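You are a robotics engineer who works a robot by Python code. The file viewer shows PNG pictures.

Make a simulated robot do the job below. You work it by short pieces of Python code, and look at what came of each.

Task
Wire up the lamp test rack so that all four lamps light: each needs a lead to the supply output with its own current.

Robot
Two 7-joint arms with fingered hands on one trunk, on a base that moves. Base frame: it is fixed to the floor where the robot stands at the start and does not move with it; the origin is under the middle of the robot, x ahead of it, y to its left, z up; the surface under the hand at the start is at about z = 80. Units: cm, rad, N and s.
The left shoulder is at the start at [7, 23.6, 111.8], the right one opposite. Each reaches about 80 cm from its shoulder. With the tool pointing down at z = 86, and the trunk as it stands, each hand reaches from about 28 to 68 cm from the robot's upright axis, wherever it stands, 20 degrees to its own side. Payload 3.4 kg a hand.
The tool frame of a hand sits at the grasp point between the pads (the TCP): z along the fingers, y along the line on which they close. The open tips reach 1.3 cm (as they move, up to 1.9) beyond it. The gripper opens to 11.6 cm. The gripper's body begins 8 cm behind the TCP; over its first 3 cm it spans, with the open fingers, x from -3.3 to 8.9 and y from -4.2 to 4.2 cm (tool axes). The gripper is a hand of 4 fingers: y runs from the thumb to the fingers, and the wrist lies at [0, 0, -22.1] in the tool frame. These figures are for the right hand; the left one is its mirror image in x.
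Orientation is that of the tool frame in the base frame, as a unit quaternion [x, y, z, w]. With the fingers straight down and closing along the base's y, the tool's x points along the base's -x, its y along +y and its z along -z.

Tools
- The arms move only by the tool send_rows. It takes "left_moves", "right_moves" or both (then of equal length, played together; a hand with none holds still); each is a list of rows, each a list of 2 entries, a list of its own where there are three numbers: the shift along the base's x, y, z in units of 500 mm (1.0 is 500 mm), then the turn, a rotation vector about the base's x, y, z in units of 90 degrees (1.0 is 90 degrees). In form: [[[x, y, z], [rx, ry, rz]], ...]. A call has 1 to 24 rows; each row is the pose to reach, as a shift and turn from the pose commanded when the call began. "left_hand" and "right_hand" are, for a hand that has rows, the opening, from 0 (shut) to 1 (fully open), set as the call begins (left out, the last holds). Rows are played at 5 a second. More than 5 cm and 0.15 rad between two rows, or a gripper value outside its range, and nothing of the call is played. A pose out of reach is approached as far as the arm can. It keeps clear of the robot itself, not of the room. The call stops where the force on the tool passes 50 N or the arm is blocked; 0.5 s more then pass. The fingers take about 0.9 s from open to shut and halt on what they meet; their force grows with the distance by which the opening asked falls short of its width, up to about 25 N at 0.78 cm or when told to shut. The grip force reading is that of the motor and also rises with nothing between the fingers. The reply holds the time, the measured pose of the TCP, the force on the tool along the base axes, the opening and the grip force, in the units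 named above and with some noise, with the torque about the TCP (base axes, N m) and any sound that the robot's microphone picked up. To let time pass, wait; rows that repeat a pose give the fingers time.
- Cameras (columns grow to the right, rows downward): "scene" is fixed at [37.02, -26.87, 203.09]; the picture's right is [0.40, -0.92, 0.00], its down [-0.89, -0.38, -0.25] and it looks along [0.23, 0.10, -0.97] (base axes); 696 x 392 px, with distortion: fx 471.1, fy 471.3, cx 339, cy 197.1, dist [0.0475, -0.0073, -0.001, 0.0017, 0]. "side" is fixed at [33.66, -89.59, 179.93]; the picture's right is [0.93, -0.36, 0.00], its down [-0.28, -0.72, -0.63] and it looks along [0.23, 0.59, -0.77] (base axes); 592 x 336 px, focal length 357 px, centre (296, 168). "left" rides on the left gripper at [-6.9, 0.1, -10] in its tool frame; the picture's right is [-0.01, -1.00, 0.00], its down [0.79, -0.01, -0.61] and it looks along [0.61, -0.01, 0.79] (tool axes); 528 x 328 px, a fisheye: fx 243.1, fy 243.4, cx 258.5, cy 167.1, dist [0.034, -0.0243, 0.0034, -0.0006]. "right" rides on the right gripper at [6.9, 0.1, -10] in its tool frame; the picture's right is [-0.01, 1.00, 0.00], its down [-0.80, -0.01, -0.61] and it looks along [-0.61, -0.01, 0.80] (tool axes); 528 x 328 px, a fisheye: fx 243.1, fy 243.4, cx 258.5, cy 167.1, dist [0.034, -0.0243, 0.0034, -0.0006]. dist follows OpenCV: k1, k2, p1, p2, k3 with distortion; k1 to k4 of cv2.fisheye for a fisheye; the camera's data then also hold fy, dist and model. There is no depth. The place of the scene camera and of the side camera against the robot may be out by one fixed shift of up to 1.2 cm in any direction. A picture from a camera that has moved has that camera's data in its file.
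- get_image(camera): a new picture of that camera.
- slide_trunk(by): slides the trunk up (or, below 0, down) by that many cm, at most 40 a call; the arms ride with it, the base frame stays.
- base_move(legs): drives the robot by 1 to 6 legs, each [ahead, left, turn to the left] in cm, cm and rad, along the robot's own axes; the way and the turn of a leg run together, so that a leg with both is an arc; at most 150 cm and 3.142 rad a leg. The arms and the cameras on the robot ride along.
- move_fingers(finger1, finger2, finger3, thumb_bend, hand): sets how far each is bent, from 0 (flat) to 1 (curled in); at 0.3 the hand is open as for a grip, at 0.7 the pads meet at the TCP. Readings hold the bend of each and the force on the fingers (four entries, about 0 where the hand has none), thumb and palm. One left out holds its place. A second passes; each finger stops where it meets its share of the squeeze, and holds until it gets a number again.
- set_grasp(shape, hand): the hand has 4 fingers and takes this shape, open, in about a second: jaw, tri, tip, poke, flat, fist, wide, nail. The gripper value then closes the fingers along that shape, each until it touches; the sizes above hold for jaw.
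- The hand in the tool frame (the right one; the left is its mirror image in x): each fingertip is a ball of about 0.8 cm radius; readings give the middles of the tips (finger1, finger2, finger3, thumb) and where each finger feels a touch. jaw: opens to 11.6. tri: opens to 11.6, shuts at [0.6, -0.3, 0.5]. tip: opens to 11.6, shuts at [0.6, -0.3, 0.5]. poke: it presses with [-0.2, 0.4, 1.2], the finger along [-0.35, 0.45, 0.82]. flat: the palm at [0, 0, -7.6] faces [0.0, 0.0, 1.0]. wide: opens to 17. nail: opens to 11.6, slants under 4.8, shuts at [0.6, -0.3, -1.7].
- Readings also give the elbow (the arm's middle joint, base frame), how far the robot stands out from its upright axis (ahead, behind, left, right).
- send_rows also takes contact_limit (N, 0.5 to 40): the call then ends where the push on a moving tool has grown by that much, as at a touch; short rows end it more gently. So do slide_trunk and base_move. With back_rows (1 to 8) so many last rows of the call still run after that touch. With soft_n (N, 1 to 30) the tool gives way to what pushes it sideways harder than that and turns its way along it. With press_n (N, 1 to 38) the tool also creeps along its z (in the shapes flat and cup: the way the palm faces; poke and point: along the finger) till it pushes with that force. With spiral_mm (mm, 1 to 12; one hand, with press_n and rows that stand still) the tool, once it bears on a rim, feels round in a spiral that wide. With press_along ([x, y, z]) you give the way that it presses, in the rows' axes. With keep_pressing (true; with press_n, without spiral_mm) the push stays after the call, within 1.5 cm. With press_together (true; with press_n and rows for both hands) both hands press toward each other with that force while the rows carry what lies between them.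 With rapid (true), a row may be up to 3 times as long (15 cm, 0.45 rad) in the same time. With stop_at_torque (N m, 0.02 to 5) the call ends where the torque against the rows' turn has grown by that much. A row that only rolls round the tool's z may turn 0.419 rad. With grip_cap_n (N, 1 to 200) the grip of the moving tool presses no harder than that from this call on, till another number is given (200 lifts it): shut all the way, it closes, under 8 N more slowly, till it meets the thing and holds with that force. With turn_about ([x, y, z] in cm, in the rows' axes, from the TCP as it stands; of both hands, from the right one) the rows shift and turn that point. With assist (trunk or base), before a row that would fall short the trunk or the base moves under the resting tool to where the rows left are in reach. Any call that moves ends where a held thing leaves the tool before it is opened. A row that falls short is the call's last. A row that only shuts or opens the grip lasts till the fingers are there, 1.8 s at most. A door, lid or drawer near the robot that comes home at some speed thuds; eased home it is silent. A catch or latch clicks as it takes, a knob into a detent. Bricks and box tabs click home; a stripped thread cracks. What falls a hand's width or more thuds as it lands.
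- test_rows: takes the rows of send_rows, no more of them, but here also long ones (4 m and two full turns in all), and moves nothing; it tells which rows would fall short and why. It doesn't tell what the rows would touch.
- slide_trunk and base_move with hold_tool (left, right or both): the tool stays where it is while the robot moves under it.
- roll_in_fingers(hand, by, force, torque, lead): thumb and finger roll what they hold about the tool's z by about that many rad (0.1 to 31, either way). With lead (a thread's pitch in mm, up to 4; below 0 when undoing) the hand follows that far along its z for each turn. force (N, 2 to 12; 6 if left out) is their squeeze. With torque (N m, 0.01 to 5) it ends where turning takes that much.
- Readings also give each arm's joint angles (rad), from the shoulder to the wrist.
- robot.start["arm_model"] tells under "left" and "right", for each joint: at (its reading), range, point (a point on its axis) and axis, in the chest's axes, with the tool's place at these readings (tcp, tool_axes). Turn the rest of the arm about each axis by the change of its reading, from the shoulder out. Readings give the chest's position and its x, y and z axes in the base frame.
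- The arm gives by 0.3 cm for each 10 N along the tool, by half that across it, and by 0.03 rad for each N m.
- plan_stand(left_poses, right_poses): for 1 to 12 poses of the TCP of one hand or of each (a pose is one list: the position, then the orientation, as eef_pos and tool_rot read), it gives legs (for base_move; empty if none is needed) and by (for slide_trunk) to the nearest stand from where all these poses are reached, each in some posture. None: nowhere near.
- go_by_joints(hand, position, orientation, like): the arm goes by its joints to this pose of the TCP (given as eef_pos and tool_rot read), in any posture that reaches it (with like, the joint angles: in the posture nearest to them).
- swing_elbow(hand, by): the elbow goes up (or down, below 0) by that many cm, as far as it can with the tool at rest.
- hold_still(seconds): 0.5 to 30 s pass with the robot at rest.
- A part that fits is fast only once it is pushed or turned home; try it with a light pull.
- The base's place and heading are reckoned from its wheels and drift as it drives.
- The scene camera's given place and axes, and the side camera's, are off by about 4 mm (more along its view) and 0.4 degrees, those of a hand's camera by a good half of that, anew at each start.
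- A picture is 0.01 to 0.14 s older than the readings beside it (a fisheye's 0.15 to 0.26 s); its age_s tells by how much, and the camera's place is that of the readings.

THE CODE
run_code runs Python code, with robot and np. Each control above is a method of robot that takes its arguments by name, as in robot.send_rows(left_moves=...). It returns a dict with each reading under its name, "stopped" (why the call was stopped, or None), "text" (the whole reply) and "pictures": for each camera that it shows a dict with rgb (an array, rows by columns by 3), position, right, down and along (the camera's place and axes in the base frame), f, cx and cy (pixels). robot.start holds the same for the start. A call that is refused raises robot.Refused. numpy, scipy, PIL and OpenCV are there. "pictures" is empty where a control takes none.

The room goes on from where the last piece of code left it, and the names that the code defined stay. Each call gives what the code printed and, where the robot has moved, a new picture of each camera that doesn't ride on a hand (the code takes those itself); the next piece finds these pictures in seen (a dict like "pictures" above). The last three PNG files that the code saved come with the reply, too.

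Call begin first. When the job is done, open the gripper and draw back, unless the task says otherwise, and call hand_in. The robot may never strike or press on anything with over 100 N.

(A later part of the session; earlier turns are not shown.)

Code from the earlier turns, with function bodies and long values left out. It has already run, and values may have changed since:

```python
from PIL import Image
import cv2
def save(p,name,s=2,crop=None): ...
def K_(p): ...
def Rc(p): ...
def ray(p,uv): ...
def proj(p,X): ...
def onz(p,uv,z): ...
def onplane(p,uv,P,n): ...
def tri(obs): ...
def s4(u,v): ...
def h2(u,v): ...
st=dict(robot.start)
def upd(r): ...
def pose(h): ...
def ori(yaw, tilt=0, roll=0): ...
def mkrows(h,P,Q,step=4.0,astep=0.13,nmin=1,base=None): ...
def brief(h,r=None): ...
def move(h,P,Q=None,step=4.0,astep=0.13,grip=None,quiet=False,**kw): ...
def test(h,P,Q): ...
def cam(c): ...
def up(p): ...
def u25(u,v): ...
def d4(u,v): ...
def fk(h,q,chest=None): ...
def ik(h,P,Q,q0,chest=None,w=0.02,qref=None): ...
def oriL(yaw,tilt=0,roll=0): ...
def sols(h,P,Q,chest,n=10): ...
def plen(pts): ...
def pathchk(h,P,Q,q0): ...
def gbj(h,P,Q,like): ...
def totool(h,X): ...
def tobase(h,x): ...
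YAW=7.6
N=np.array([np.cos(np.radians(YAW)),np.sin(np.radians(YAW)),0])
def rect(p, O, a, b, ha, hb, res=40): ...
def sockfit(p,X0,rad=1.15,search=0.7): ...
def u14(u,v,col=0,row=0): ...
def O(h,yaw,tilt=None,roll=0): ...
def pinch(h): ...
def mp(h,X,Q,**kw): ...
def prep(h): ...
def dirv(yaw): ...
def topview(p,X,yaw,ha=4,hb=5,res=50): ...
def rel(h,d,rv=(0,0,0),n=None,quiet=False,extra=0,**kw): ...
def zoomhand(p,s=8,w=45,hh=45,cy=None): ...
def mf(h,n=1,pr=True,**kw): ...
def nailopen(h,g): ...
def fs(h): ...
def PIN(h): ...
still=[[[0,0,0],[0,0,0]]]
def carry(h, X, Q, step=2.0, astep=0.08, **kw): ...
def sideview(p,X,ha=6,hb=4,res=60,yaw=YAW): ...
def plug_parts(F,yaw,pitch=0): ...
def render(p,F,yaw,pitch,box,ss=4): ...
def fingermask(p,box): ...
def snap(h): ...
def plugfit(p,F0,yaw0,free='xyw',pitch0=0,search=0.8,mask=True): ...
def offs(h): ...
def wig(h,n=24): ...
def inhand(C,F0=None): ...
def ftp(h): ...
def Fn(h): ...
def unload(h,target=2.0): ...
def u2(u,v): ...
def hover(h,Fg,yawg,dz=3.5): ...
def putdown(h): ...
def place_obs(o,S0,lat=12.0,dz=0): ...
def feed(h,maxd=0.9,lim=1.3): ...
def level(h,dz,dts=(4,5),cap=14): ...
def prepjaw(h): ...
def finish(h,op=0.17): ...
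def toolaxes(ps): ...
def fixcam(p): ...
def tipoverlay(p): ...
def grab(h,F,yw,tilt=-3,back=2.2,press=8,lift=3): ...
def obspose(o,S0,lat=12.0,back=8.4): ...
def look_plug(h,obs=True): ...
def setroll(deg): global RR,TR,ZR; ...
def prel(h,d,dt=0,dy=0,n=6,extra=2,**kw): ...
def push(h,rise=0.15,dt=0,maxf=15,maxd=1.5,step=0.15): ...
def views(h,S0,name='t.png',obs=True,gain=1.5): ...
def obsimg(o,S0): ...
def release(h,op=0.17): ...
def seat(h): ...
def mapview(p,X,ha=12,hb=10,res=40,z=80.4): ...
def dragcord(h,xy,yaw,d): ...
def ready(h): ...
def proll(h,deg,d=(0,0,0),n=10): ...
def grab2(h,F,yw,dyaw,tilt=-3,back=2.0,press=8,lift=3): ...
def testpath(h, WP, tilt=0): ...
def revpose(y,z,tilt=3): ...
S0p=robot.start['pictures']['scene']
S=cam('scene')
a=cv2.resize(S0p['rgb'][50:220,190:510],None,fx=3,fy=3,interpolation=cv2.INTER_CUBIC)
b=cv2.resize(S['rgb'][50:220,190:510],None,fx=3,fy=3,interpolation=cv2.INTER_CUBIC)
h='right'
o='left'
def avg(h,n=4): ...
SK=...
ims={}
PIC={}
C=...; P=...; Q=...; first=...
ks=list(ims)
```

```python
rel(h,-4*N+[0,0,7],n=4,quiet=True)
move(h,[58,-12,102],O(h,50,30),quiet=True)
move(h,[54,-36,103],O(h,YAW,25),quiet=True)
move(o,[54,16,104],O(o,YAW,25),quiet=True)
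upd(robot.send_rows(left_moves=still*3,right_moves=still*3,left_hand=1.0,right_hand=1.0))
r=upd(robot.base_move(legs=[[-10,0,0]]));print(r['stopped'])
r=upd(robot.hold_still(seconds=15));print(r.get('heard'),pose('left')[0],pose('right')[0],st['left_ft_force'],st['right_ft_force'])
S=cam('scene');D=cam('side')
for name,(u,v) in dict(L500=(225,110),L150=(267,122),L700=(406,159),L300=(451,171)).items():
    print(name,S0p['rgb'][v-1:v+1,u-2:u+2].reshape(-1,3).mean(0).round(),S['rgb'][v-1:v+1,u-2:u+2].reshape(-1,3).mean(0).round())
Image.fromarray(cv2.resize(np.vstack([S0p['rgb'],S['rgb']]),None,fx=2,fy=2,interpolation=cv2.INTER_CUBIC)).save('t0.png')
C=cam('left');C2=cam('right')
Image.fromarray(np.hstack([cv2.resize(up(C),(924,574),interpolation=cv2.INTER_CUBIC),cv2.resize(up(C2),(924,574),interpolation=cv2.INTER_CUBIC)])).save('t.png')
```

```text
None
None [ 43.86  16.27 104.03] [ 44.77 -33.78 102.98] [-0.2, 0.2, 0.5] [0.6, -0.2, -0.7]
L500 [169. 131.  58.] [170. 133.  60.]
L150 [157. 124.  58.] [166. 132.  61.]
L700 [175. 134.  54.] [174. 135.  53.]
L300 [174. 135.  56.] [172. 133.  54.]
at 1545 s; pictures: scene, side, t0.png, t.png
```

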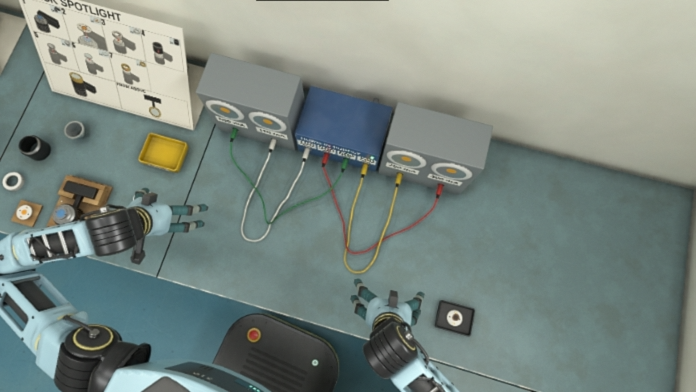

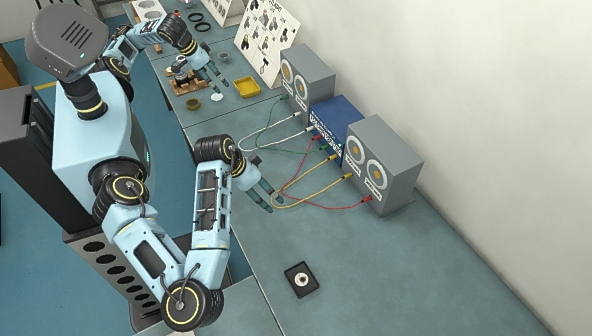

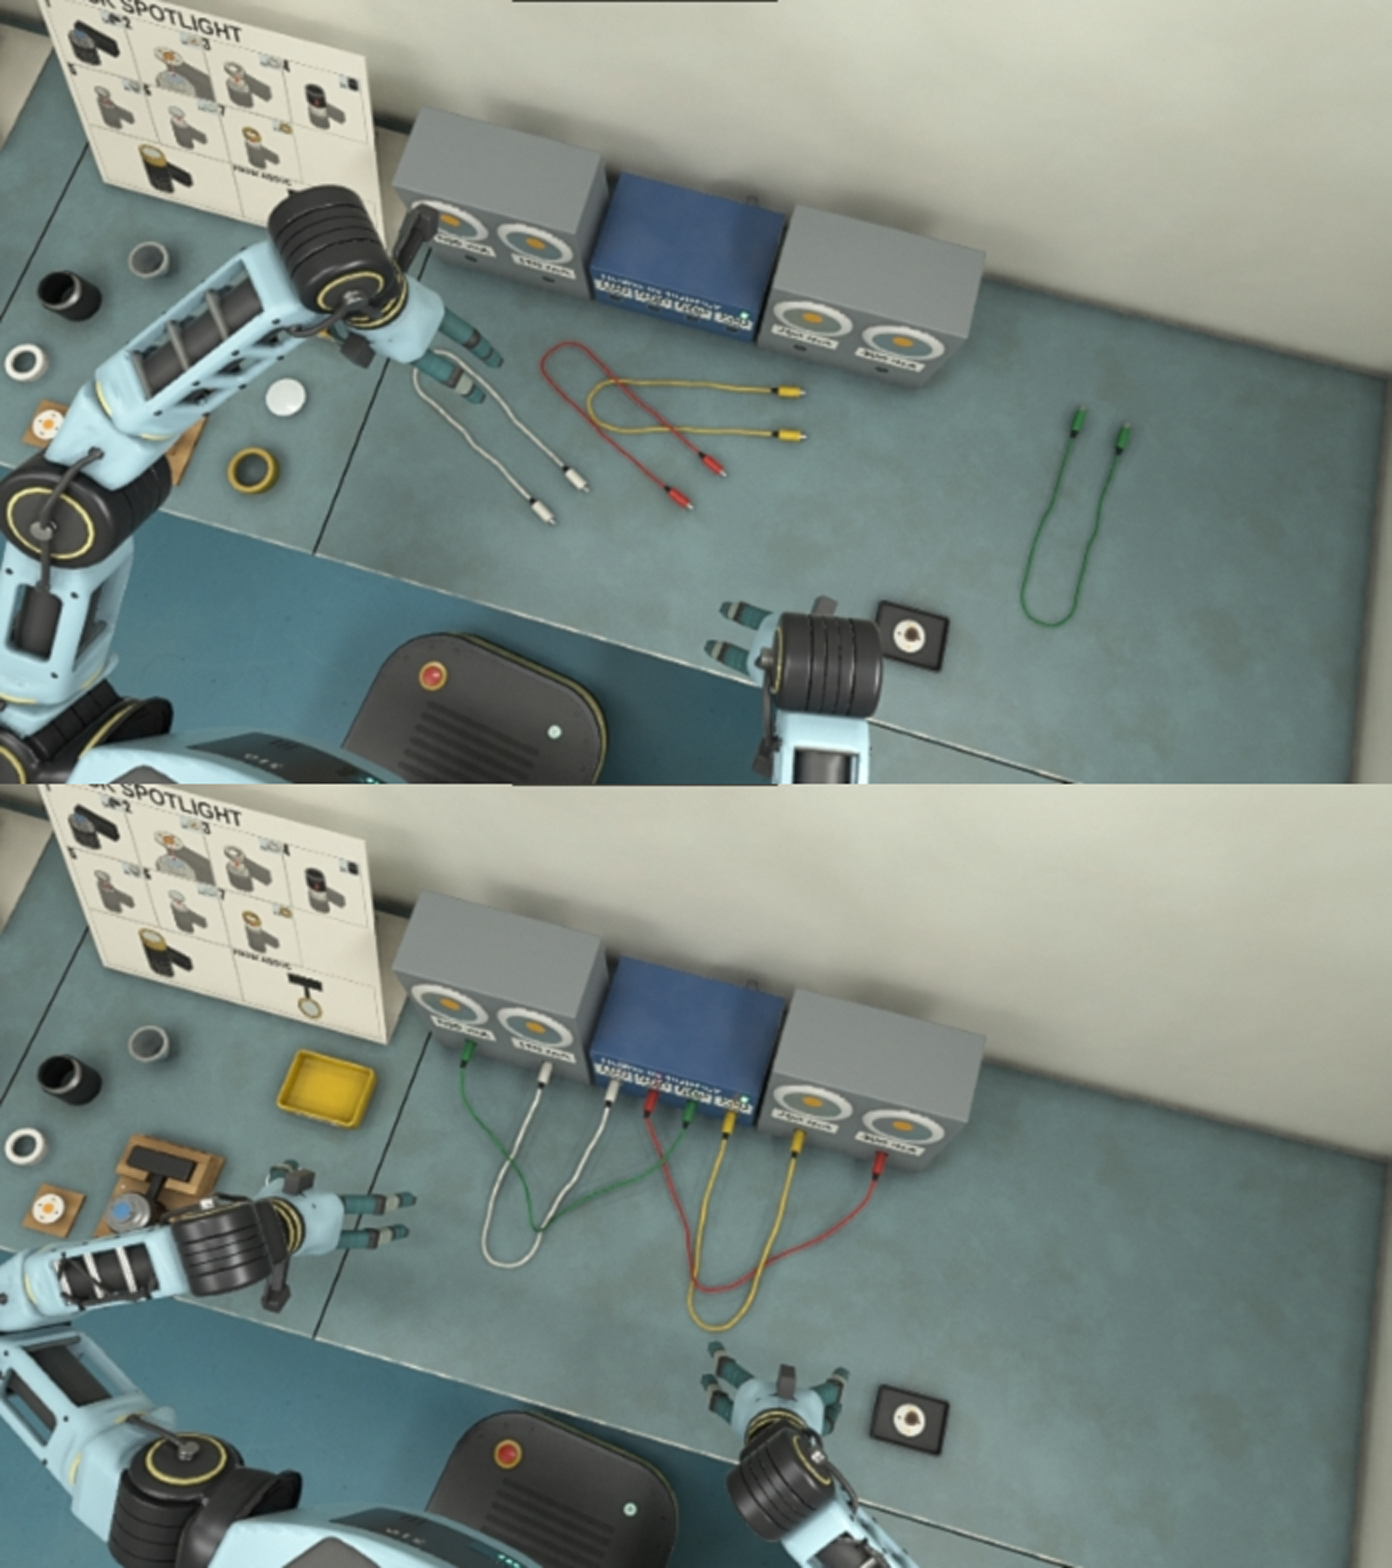

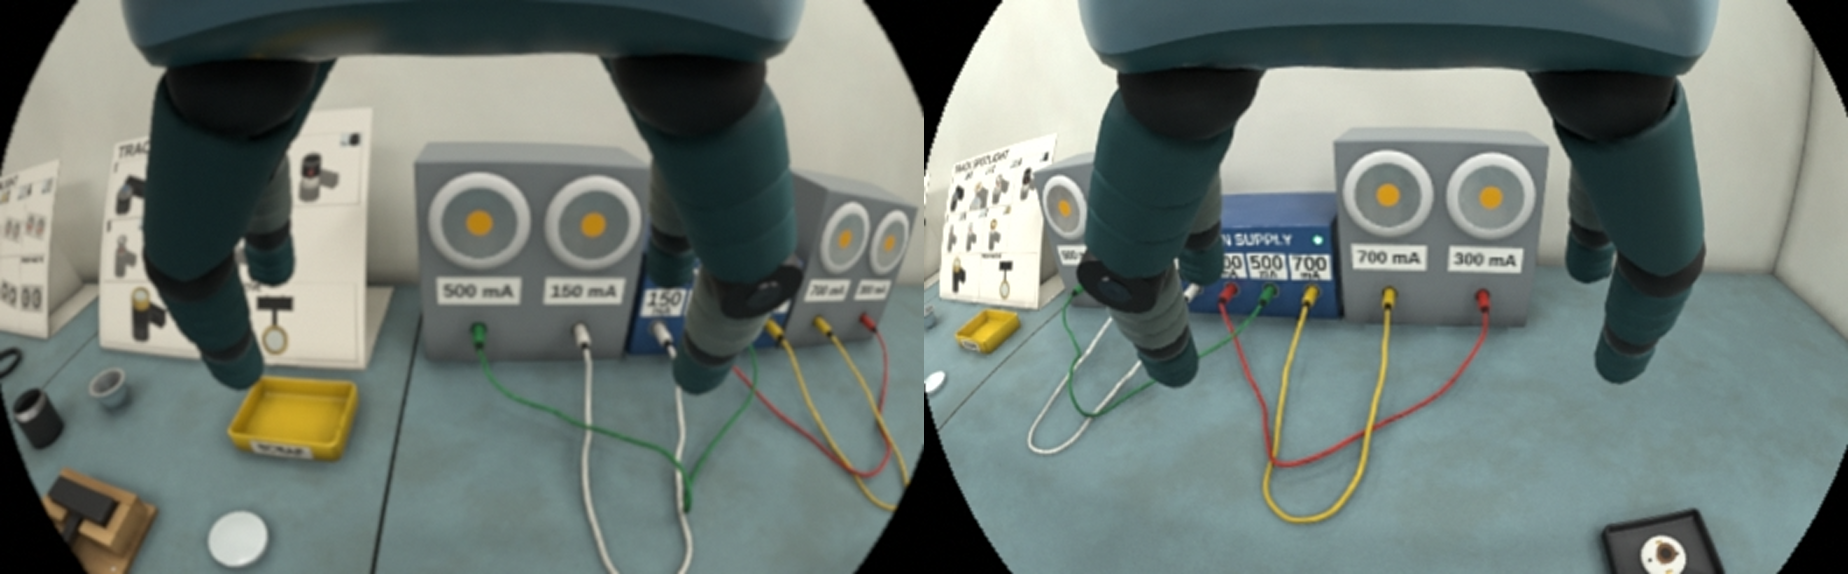

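Request:
hand_in()

```text
Handed in.
```

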